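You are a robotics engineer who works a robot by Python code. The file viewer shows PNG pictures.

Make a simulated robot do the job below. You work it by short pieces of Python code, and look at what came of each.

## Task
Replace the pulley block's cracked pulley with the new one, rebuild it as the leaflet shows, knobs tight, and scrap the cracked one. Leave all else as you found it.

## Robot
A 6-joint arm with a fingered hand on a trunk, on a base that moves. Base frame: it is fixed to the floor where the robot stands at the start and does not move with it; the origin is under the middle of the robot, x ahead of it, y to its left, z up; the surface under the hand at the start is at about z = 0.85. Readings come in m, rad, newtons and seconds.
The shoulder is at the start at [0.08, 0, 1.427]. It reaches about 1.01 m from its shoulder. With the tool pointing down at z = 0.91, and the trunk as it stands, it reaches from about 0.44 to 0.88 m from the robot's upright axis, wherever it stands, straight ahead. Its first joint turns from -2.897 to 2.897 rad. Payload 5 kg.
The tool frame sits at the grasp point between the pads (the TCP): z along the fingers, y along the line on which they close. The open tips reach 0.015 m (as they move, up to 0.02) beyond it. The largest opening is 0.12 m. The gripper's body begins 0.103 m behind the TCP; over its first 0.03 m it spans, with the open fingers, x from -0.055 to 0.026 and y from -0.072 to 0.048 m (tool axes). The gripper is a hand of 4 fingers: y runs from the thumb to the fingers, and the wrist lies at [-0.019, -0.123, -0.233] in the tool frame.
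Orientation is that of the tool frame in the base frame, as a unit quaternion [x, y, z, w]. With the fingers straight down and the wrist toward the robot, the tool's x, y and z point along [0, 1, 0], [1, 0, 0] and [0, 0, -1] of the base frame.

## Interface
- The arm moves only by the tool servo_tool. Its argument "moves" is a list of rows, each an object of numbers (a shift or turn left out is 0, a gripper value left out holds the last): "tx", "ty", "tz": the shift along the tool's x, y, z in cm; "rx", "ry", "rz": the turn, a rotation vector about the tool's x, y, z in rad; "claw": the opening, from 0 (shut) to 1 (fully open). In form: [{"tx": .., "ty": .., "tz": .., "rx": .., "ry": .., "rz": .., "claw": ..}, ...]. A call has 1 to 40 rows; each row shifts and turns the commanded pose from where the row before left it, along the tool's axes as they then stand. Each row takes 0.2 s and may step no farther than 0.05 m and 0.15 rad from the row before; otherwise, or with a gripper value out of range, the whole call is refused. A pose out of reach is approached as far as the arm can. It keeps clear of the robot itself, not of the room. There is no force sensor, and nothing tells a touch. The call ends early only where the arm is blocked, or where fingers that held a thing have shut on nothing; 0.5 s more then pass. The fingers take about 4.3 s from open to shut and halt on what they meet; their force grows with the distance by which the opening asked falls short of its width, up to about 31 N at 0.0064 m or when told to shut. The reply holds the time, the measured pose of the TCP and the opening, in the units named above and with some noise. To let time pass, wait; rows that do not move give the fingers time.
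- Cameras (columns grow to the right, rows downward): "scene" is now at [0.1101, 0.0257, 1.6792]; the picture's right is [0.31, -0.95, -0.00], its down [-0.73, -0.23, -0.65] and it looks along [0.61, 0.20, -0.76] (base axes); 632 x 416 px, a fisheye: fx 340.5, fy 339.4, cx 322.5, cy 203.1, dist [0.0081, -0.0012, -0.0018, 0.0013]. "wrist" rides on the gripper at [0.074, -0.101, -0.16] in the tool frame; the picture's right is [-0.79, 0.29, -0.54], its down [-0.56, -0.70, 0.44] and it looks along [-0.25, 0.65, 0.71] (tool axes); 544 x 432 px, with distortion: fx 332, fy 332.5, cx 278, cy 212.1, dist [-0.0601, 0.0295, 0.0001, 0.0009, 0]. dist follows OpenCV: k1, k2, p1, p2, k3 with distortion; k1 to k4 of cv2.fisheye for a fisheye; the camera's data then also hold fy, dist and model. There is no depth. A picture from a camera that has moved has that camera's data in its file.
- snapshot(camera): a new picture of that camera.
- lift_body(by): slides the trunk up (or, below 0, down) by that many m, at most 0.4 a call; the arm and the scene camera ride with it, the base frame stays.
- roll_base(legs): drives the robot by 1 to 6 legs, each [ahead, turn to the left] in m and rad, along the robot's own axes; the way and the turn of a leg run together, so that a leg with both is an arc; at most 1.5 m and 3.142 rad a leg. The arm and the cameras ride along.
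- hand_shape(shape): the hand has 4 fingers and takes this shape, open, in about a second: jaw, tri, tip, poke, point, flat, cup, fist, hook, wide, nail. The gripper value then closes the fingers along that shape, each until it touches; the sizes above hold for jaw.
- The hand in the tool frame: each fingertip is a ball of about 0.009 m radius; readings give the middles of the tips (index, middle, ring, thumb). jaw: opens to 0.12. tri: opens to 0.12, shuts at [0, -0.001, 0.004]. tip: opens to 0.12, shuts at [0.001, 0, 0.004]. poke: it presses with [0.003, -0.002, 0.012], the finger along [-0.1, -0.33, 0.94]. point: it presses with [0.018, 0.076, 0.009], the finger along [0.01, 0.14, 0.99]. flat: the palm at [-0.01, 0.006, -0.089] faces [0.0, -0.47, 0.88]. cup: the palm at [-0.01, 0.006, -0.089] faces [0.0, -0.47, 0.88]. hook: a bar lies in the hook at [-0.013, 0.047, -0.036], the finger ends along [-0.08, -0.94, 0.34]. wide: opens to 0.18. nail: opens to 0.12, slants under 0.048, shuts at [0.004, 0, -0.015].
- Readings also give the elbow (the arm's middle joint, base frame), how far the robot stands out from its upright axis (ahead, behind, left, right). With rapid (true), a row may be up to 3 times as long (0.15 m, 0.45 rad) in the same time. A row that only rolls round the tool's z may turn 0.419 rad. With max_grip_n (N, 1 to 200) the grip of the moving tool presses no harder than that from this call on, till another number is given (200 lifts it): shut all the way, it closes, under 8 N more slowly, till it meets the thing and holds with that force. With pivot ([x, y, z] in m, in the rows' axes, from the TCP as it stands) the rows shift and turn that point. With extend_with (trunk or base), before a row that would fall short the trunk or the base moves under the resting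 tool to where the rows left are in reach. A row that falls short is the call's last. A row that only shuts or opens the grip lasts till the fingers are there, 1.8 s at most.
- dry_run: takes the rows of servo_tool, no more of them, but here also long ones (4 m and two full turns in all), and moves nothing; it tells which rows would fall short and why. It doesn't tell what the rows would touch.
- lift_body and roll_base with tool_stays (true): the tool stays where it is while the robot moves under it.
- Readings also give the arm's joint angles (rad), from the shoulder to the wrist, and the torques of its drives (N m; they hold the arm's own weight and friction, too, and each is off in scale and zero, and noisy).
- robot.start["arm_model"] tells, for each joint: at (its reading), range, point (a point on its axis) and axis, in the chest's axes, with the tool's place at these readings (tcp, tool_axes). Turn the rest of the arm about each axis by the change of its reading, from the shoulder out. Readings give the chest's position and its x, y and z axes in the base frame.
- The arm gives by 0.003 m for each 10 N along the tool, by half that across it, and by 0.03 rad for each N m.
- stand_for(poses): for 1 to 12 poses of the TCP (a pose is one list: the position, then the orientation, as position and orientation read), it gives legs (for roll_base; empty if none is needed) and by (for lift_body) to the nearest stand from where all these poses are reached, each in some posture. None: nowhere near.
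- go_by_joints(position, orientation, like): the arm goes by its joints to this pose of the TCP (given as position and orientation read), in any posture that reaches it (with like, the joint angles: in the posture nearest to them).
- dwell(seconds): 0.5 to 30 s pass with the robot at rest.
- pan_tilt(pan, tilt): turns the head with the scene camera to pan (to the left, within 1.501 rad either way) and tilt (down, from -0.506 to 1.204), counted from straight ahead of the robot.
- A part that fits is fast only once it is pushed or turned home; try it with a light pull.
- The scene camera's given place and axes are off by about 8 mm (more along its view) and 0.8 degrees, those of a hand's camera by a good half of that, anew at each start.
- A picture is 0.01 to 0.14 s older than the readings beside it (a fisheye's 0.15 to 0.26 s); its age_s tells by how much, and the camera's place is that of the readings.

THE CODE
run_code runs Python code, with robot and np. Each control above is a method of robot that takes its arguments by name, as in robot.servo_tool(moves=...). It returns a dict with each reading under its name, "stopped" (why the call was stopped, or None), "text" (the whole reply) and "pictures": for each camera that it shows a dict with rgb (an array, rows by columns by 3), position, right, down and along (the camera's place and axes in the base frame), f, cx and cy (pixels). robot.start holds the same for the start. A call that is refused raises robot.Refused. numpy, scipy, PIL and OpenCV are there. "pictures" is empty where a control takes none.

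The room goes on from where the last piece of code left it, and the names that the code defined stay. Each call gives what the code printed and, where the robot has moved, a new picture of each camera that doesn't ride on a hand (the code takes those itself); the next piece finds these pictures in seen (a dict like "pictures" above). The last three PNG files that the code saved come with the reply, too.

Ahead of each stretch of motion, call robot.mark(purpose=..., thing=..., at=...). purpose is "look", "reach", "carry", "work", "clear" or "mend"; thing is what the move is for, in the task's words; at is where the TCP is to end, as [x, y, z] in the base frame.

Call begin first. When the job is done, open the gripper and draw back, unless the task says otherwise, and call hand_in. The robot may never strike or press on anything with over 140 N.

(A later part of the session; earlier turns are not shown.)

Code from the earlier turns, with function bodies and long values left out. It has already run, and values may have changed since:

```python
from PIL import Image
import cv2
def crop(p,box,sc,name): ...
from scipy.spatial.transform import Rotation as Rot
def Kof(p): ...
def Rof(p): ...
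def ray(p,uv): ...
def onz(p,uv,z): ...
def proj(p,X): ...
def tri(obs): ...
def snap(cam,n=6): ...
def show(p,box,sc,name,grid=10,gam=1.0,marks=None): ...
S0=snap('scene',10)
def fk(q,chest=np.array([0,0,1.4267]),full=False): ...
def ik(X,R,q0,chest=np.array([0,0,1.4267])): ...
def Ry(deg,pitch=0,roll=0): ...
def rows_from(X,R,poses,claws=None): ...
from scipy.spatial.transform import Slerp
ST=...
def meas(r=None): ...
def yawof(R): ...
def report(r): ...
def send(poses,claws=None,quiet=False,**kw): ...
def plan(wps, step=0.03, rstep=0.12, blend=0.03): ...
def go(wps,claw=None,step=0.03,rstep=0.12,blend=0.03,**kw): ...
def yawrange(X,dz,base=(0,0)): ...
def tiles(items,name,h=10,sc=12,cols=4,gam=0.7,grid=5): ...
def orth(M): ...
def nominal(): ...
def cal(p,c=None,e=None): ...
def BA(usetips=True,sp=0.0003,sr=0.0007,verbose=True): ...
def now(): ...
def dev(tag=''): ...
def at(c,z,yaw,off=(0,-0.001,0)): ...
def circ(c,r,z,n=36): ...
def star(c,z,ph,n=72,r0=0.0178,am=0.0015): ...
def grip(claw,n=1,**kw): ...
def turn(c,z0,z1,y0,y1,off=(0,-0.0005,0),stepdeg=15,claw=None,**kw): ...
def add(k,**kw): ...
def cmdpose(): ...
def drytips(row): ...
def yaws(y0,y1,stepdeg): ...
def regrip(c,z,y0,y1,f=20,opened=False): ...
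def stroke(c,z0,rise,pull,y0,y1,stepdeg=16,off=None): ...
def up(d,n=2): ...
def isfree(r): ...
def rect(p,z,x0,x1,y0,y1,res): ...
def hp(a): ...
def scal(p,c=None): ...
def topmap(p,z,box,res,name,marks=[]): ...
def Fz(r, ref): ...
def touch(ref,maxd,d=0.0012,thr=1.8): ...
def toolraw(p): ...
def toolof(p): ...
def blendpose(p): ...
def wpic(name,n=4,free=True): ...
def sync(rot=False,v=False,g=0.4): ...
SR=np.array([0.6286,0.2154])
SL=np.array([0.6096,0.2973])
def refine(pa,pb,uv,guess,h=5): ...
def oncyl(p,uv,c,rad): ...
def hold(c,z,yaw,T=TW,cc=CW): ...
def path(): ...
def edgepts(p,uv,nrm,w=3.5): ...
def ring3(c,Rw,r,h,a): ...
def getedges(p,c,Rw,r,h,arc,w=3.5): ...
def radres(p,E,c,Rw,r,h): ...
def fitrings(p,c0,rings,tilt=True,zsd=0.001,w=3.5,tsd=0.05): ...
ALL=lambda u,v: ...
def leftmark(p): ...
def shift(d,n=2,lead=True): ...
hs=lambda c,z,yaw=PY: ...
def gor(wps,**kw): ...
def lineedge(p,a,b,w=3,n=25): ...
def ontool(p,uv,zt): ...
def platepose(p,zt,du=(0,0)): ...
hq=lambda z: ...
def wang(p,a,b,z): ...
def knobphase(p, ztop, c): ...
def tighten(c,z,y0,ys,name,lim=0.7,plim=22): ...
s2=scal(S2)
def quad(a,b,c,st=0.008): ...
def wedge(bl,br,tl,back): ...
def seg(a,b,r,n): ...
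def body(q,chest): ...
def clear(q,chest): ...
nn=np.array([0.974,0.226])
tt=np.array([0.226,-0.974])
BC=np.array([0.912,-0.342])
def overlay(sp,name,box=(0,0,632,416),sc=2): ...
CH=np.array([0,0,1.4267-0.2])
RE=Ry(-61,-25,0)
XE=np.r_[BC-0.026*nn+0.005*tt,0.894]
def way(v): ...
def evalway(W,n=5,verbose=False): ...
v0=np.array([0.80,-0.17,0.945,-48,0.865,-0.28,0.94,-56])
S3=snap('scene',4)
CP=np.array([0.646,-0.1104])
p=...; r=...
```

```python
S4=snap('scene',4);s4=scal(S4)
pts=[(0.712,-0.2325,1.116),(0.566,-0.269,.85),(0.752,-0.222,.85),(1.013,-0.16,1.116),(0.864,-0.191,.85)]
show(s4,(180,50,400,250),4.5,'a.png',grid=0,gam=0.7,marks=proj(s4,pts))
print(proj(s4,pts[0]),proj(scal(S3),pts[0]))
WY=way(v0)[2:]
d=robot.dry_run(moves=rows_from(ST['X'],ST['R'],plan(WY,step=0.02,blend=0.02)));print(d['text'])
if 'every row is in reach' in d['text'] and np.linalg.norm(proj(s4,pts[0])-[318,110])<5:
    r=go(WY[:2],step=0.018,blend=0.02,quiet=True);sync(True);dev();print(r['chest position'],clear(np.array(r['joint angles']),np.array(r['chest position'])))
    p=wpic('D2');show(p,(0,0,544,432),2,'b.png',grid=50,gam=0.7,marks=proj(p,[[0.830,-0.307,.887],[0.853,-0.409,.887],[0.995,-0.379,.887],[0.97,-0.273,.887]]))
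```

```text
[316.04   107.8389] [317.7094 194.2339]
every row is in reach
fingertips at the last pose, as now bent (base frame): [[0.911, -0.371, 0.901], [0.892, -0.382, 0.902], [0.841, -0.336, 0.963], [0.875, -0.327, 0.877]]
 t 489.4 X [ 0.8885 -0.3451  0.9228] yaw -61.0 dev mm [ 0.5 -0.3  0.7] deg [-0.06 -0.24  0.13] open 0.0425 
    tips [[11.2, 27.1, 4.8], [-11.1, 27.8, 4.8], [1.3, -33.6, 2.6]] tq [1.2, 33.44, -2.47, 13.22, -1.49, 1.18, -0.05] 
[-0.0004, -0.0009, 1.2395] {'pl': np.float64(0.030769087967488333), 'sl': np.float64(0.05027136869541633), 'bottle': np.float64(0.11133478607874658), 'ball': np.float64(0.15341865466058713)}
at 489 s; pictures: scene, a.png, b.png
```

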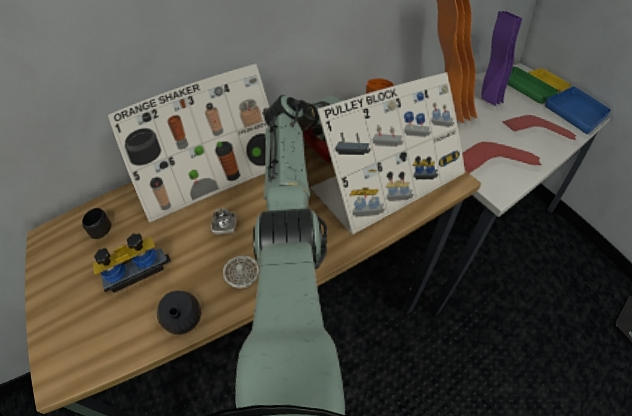

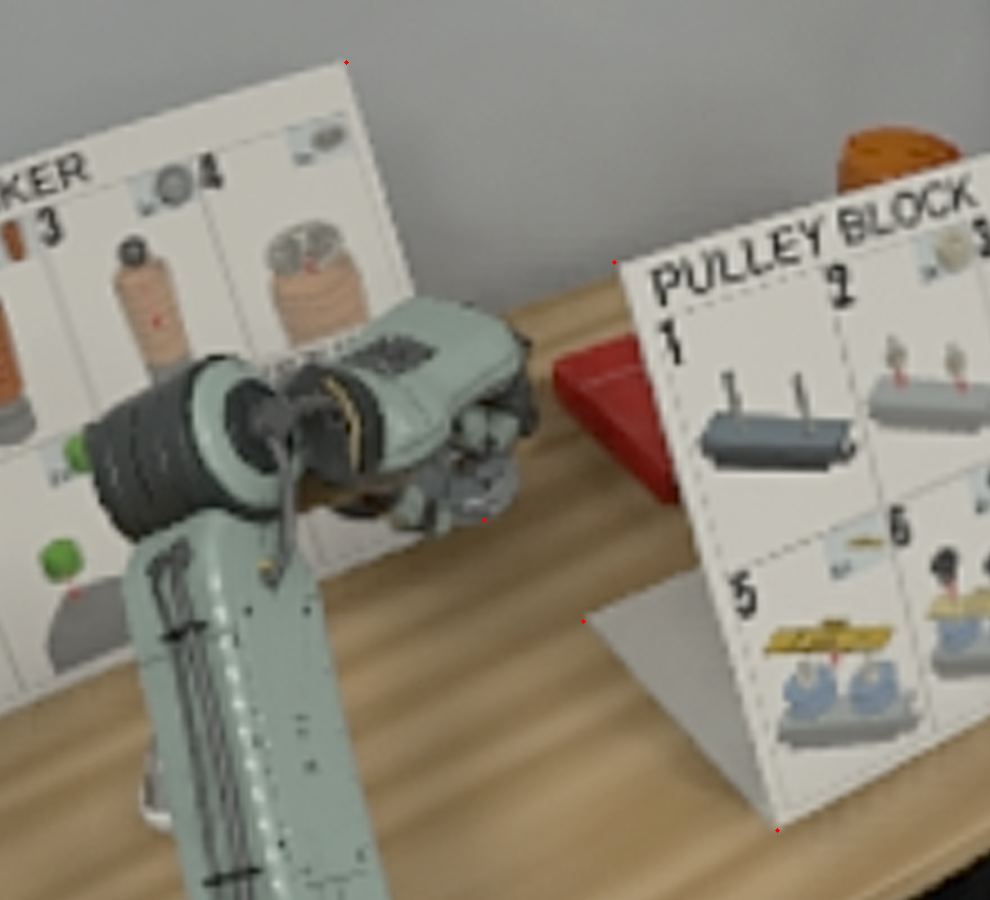

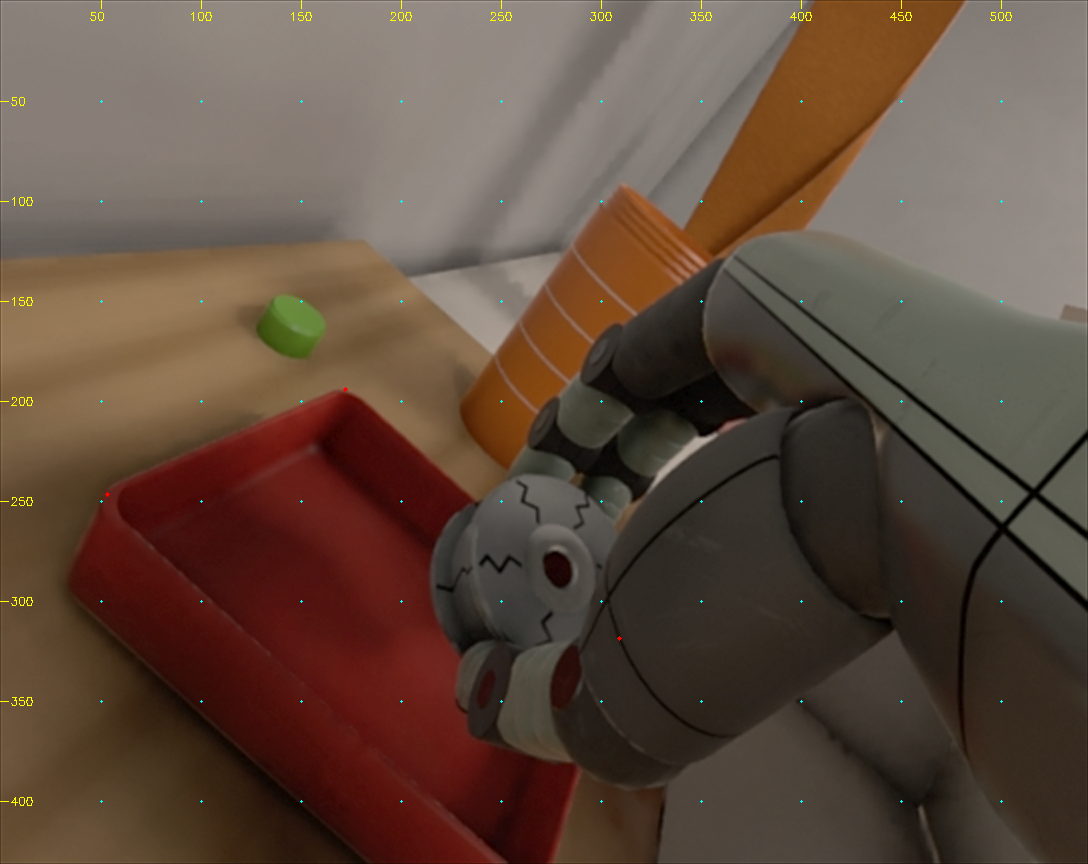

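```python
XF=XE+[0.003,-0.002,0.001]
r=go([(XF,RE)],step=0.008,quiet=True);sync();dev()
robot.mark(purpose='clear',thing='cracked pulley',at=[0.78,-0.15,1.0])
grip(0.55);sync();dev()
p=wpic('D3');show(p,(0,0,544,432),2,'a.png',grid=0,gam=0.7,marks=proj(p,[[0.830,-0.307,.887],[0.853,-0.409,.887],[0.995,-0.379,.887],[0.97,-0.273,.887]]))
```

```text
t 490.8 X [ 0.8905 -0.3559  0.8949] yaw -61.0 dev mm [-0.2 -1.1 -0.2] deg [ 0.14 -0.28  0.15] open 0.0425 
    tips [[11.2, 27.1, 4.8], [-11.1, 27.8, 4.8], [1.3, -33.6, 2.6]] tq [1.24, 34.25, -2.58, 12.78, -1.63, 1.14, 0.02] 
 t 492.3 X [ 0.8903 -0.3557  0.8964] yaw -60.9 dev mm [-0.5 -1.   1.2] deg [ 0.16 -0.2   0.19] open 0.0659 
    tips [[11.2, 42.3, 5.2], [-11.6, 41.5, 5.0], [0.5, -45.1, 3.2]] tq [1.17, 32.65, -2.5, 12.19, -1.25, 0.86, -0.06]
at 492 s; pictures: scene, a.png
```

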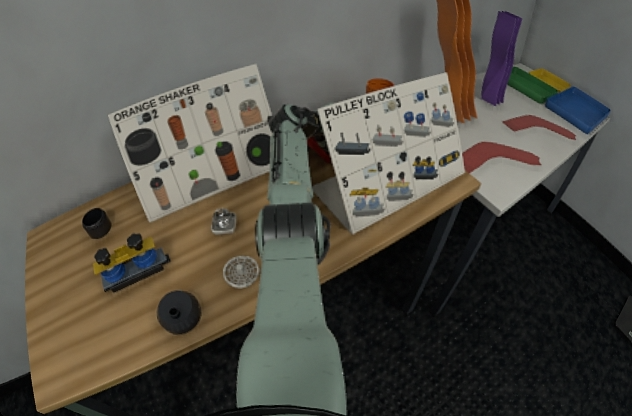

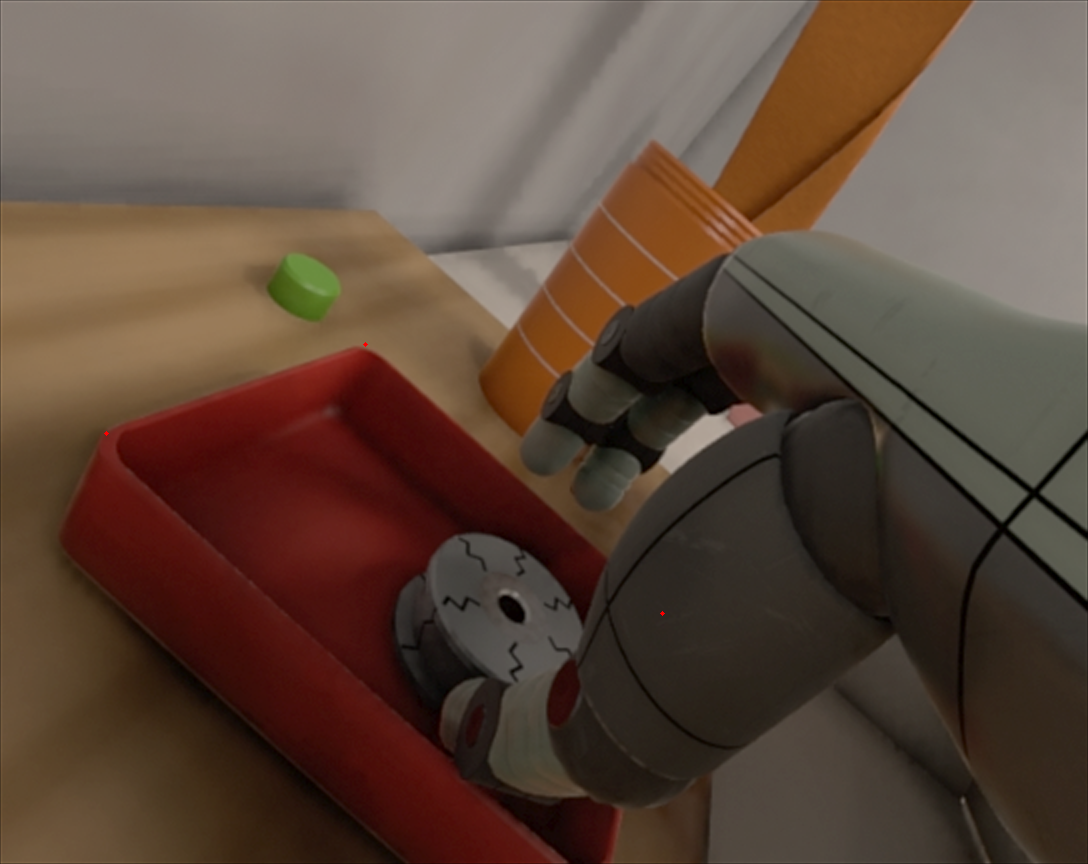

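```python
CH=np.array(ST['last']['chest position'])
WB=[(XF+[0.002,0.005,0.04],RE),(np.array([0.865,-0.28,0.95]),Ry(-56,-25)),(np.array([0.80,-0.165,0.975]),Ry(-48,-25)),(np.array([0.785,-0.11,1.03]),Ry(-42,-25))]
m=evalway([(ST['X'],ST['R'])]+WB);print(m)
if m>0.02:
    gor(WB[:1],step=0.012)
    gor(WB[1:],claw=0.8,step=0.022,blend=0.025);dev();print(ST['last']['elbow'])
p=wpic('E0');show(p,(0,0,544,432),2,'a.png',grid=0,gam=0.7,marks=proj(p,[[0.830,-0.307,.887],[0.853,-0.409,.887],[0.995,-0.379,.887],[0.97,-0.273,.887]]))
S5=snap('scene',8);s5=scal(S5)
show(s5,(80,220,190,305),9,'b.png',grid=0,gam=0.6,marks=proj(s5,[[*SR,0.9568],[*SL,0.9568]]))
box=(0.3,1.1,-0.6,0.7)
Image.fromarray(np.vstack([rect(scal(S0),0.853,*box,0.0014),rect(s5,0.853,*box,0.0014)])).save('c.png')
```

```text
0.028933170402927005
 t 497.2 X [ 0.7851 -0.1118  1.0303] yaw -42.0 dev mm [ 0.4 -1.5  0.2] deg [-0.09  0.2  -0.08] open 0.0959 
    tips [[11.4, 55.5, 5.5], [-10.3, 56.0, 5.5], [0.4, -57.4, 4.6]] tq [1.63, 26.31, -2.36, 10.41, -0.83, 1.68, -0.06] 
[0.371, 0.0082, 0.9558]
at 497 s; pictures: scene, a.png, b.png, c.png
```

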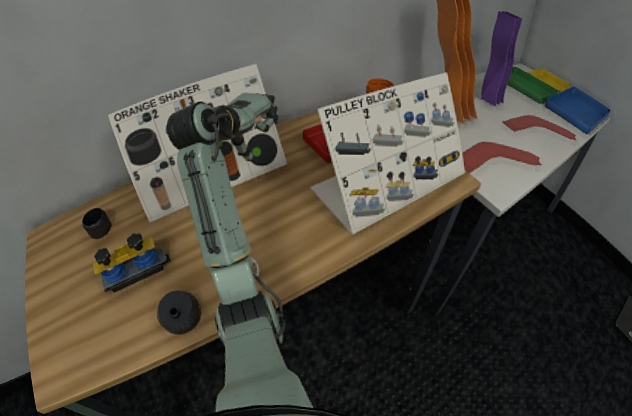

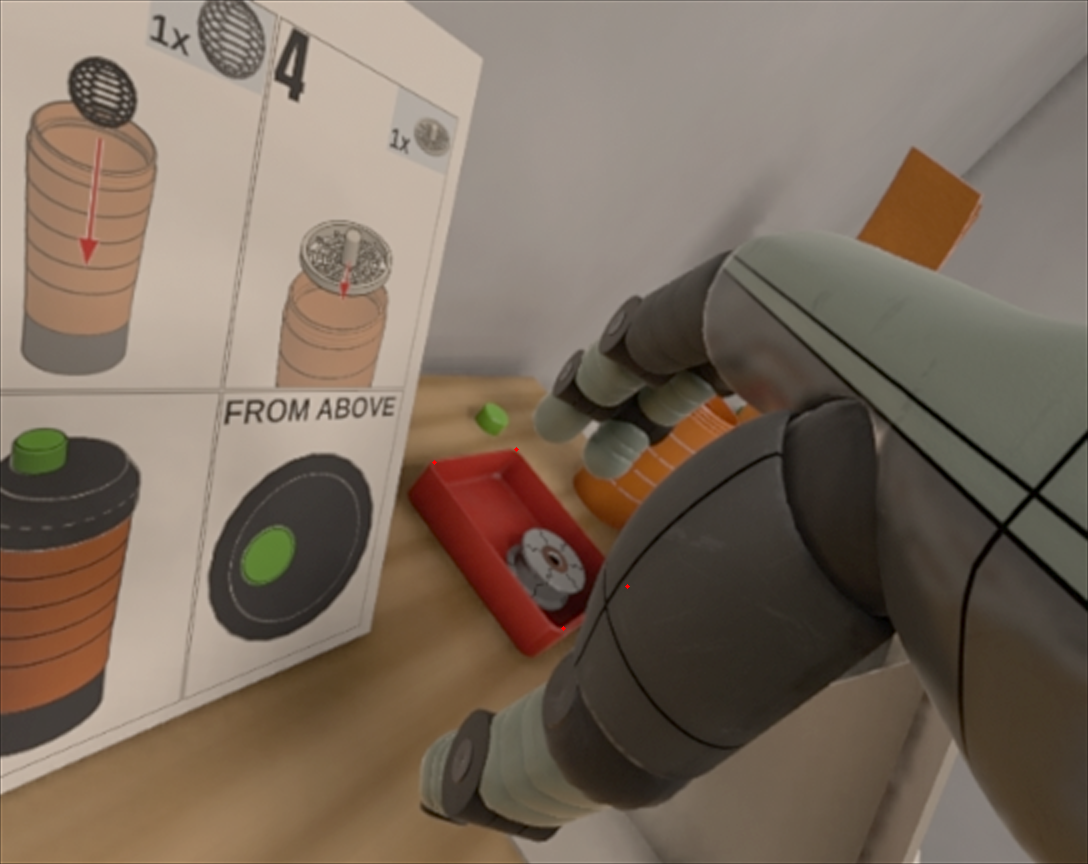

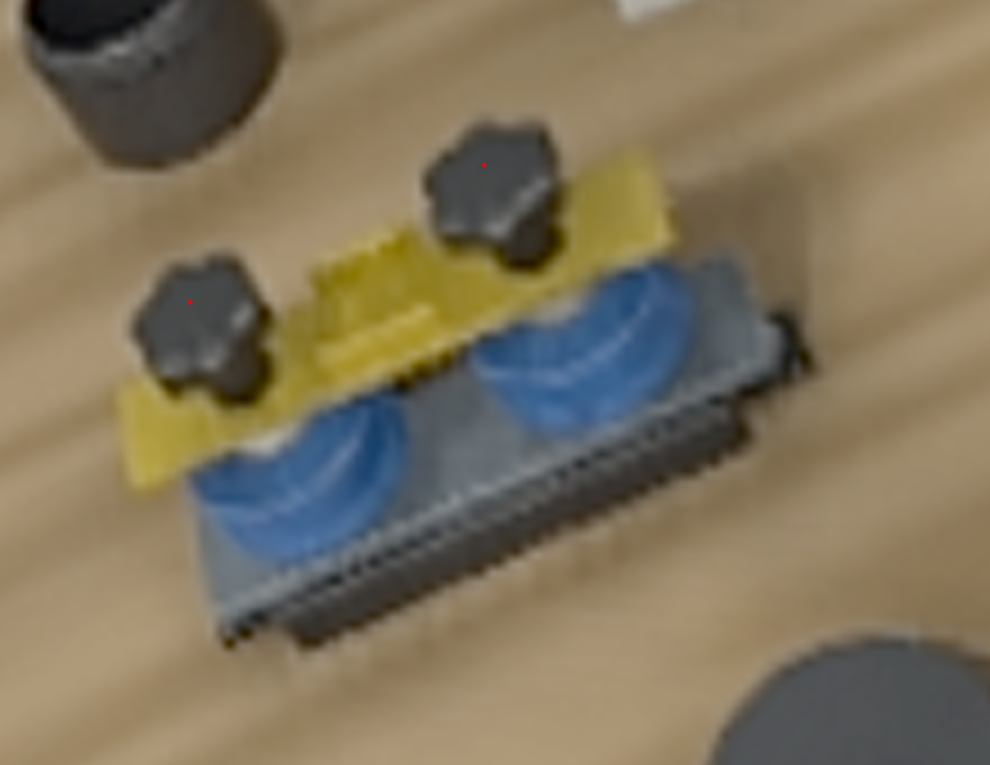

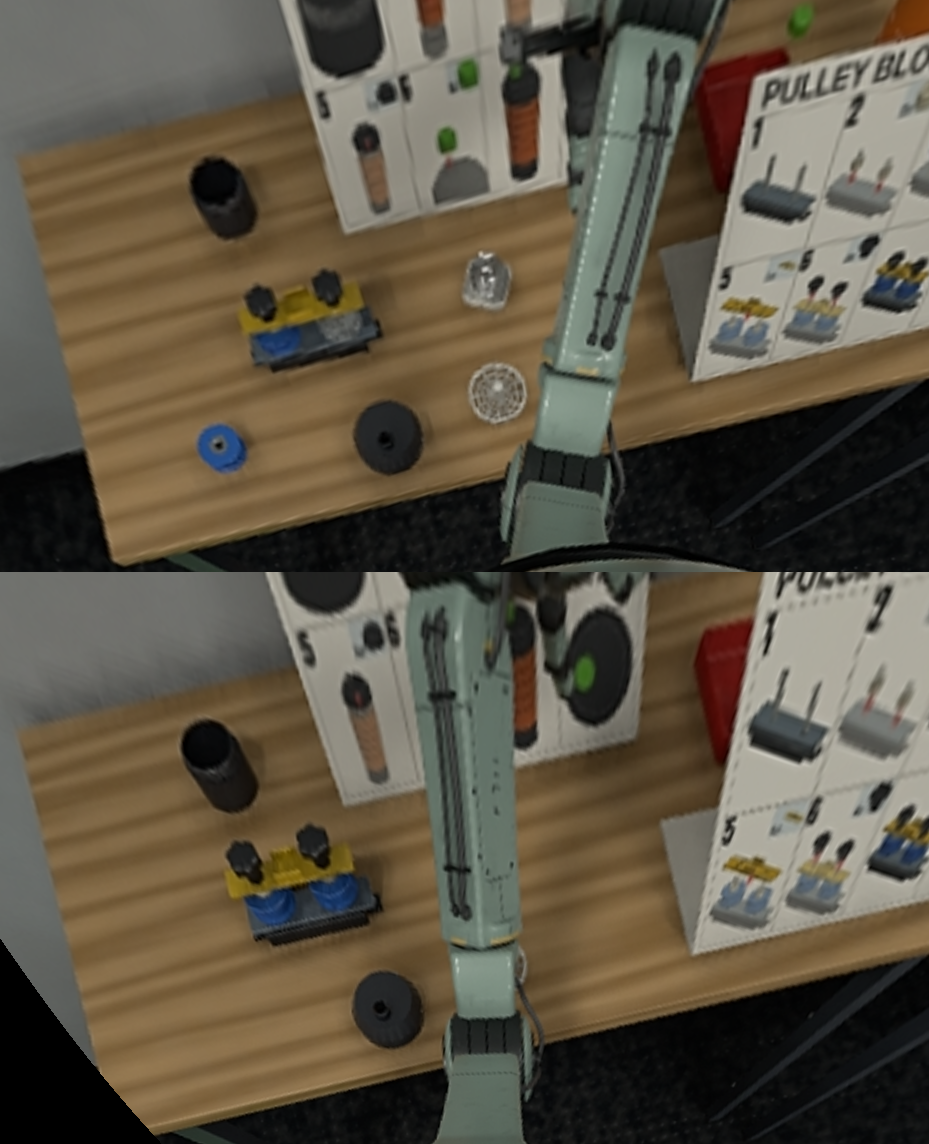

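Request:
hand_in()

```text
Handed in.
```

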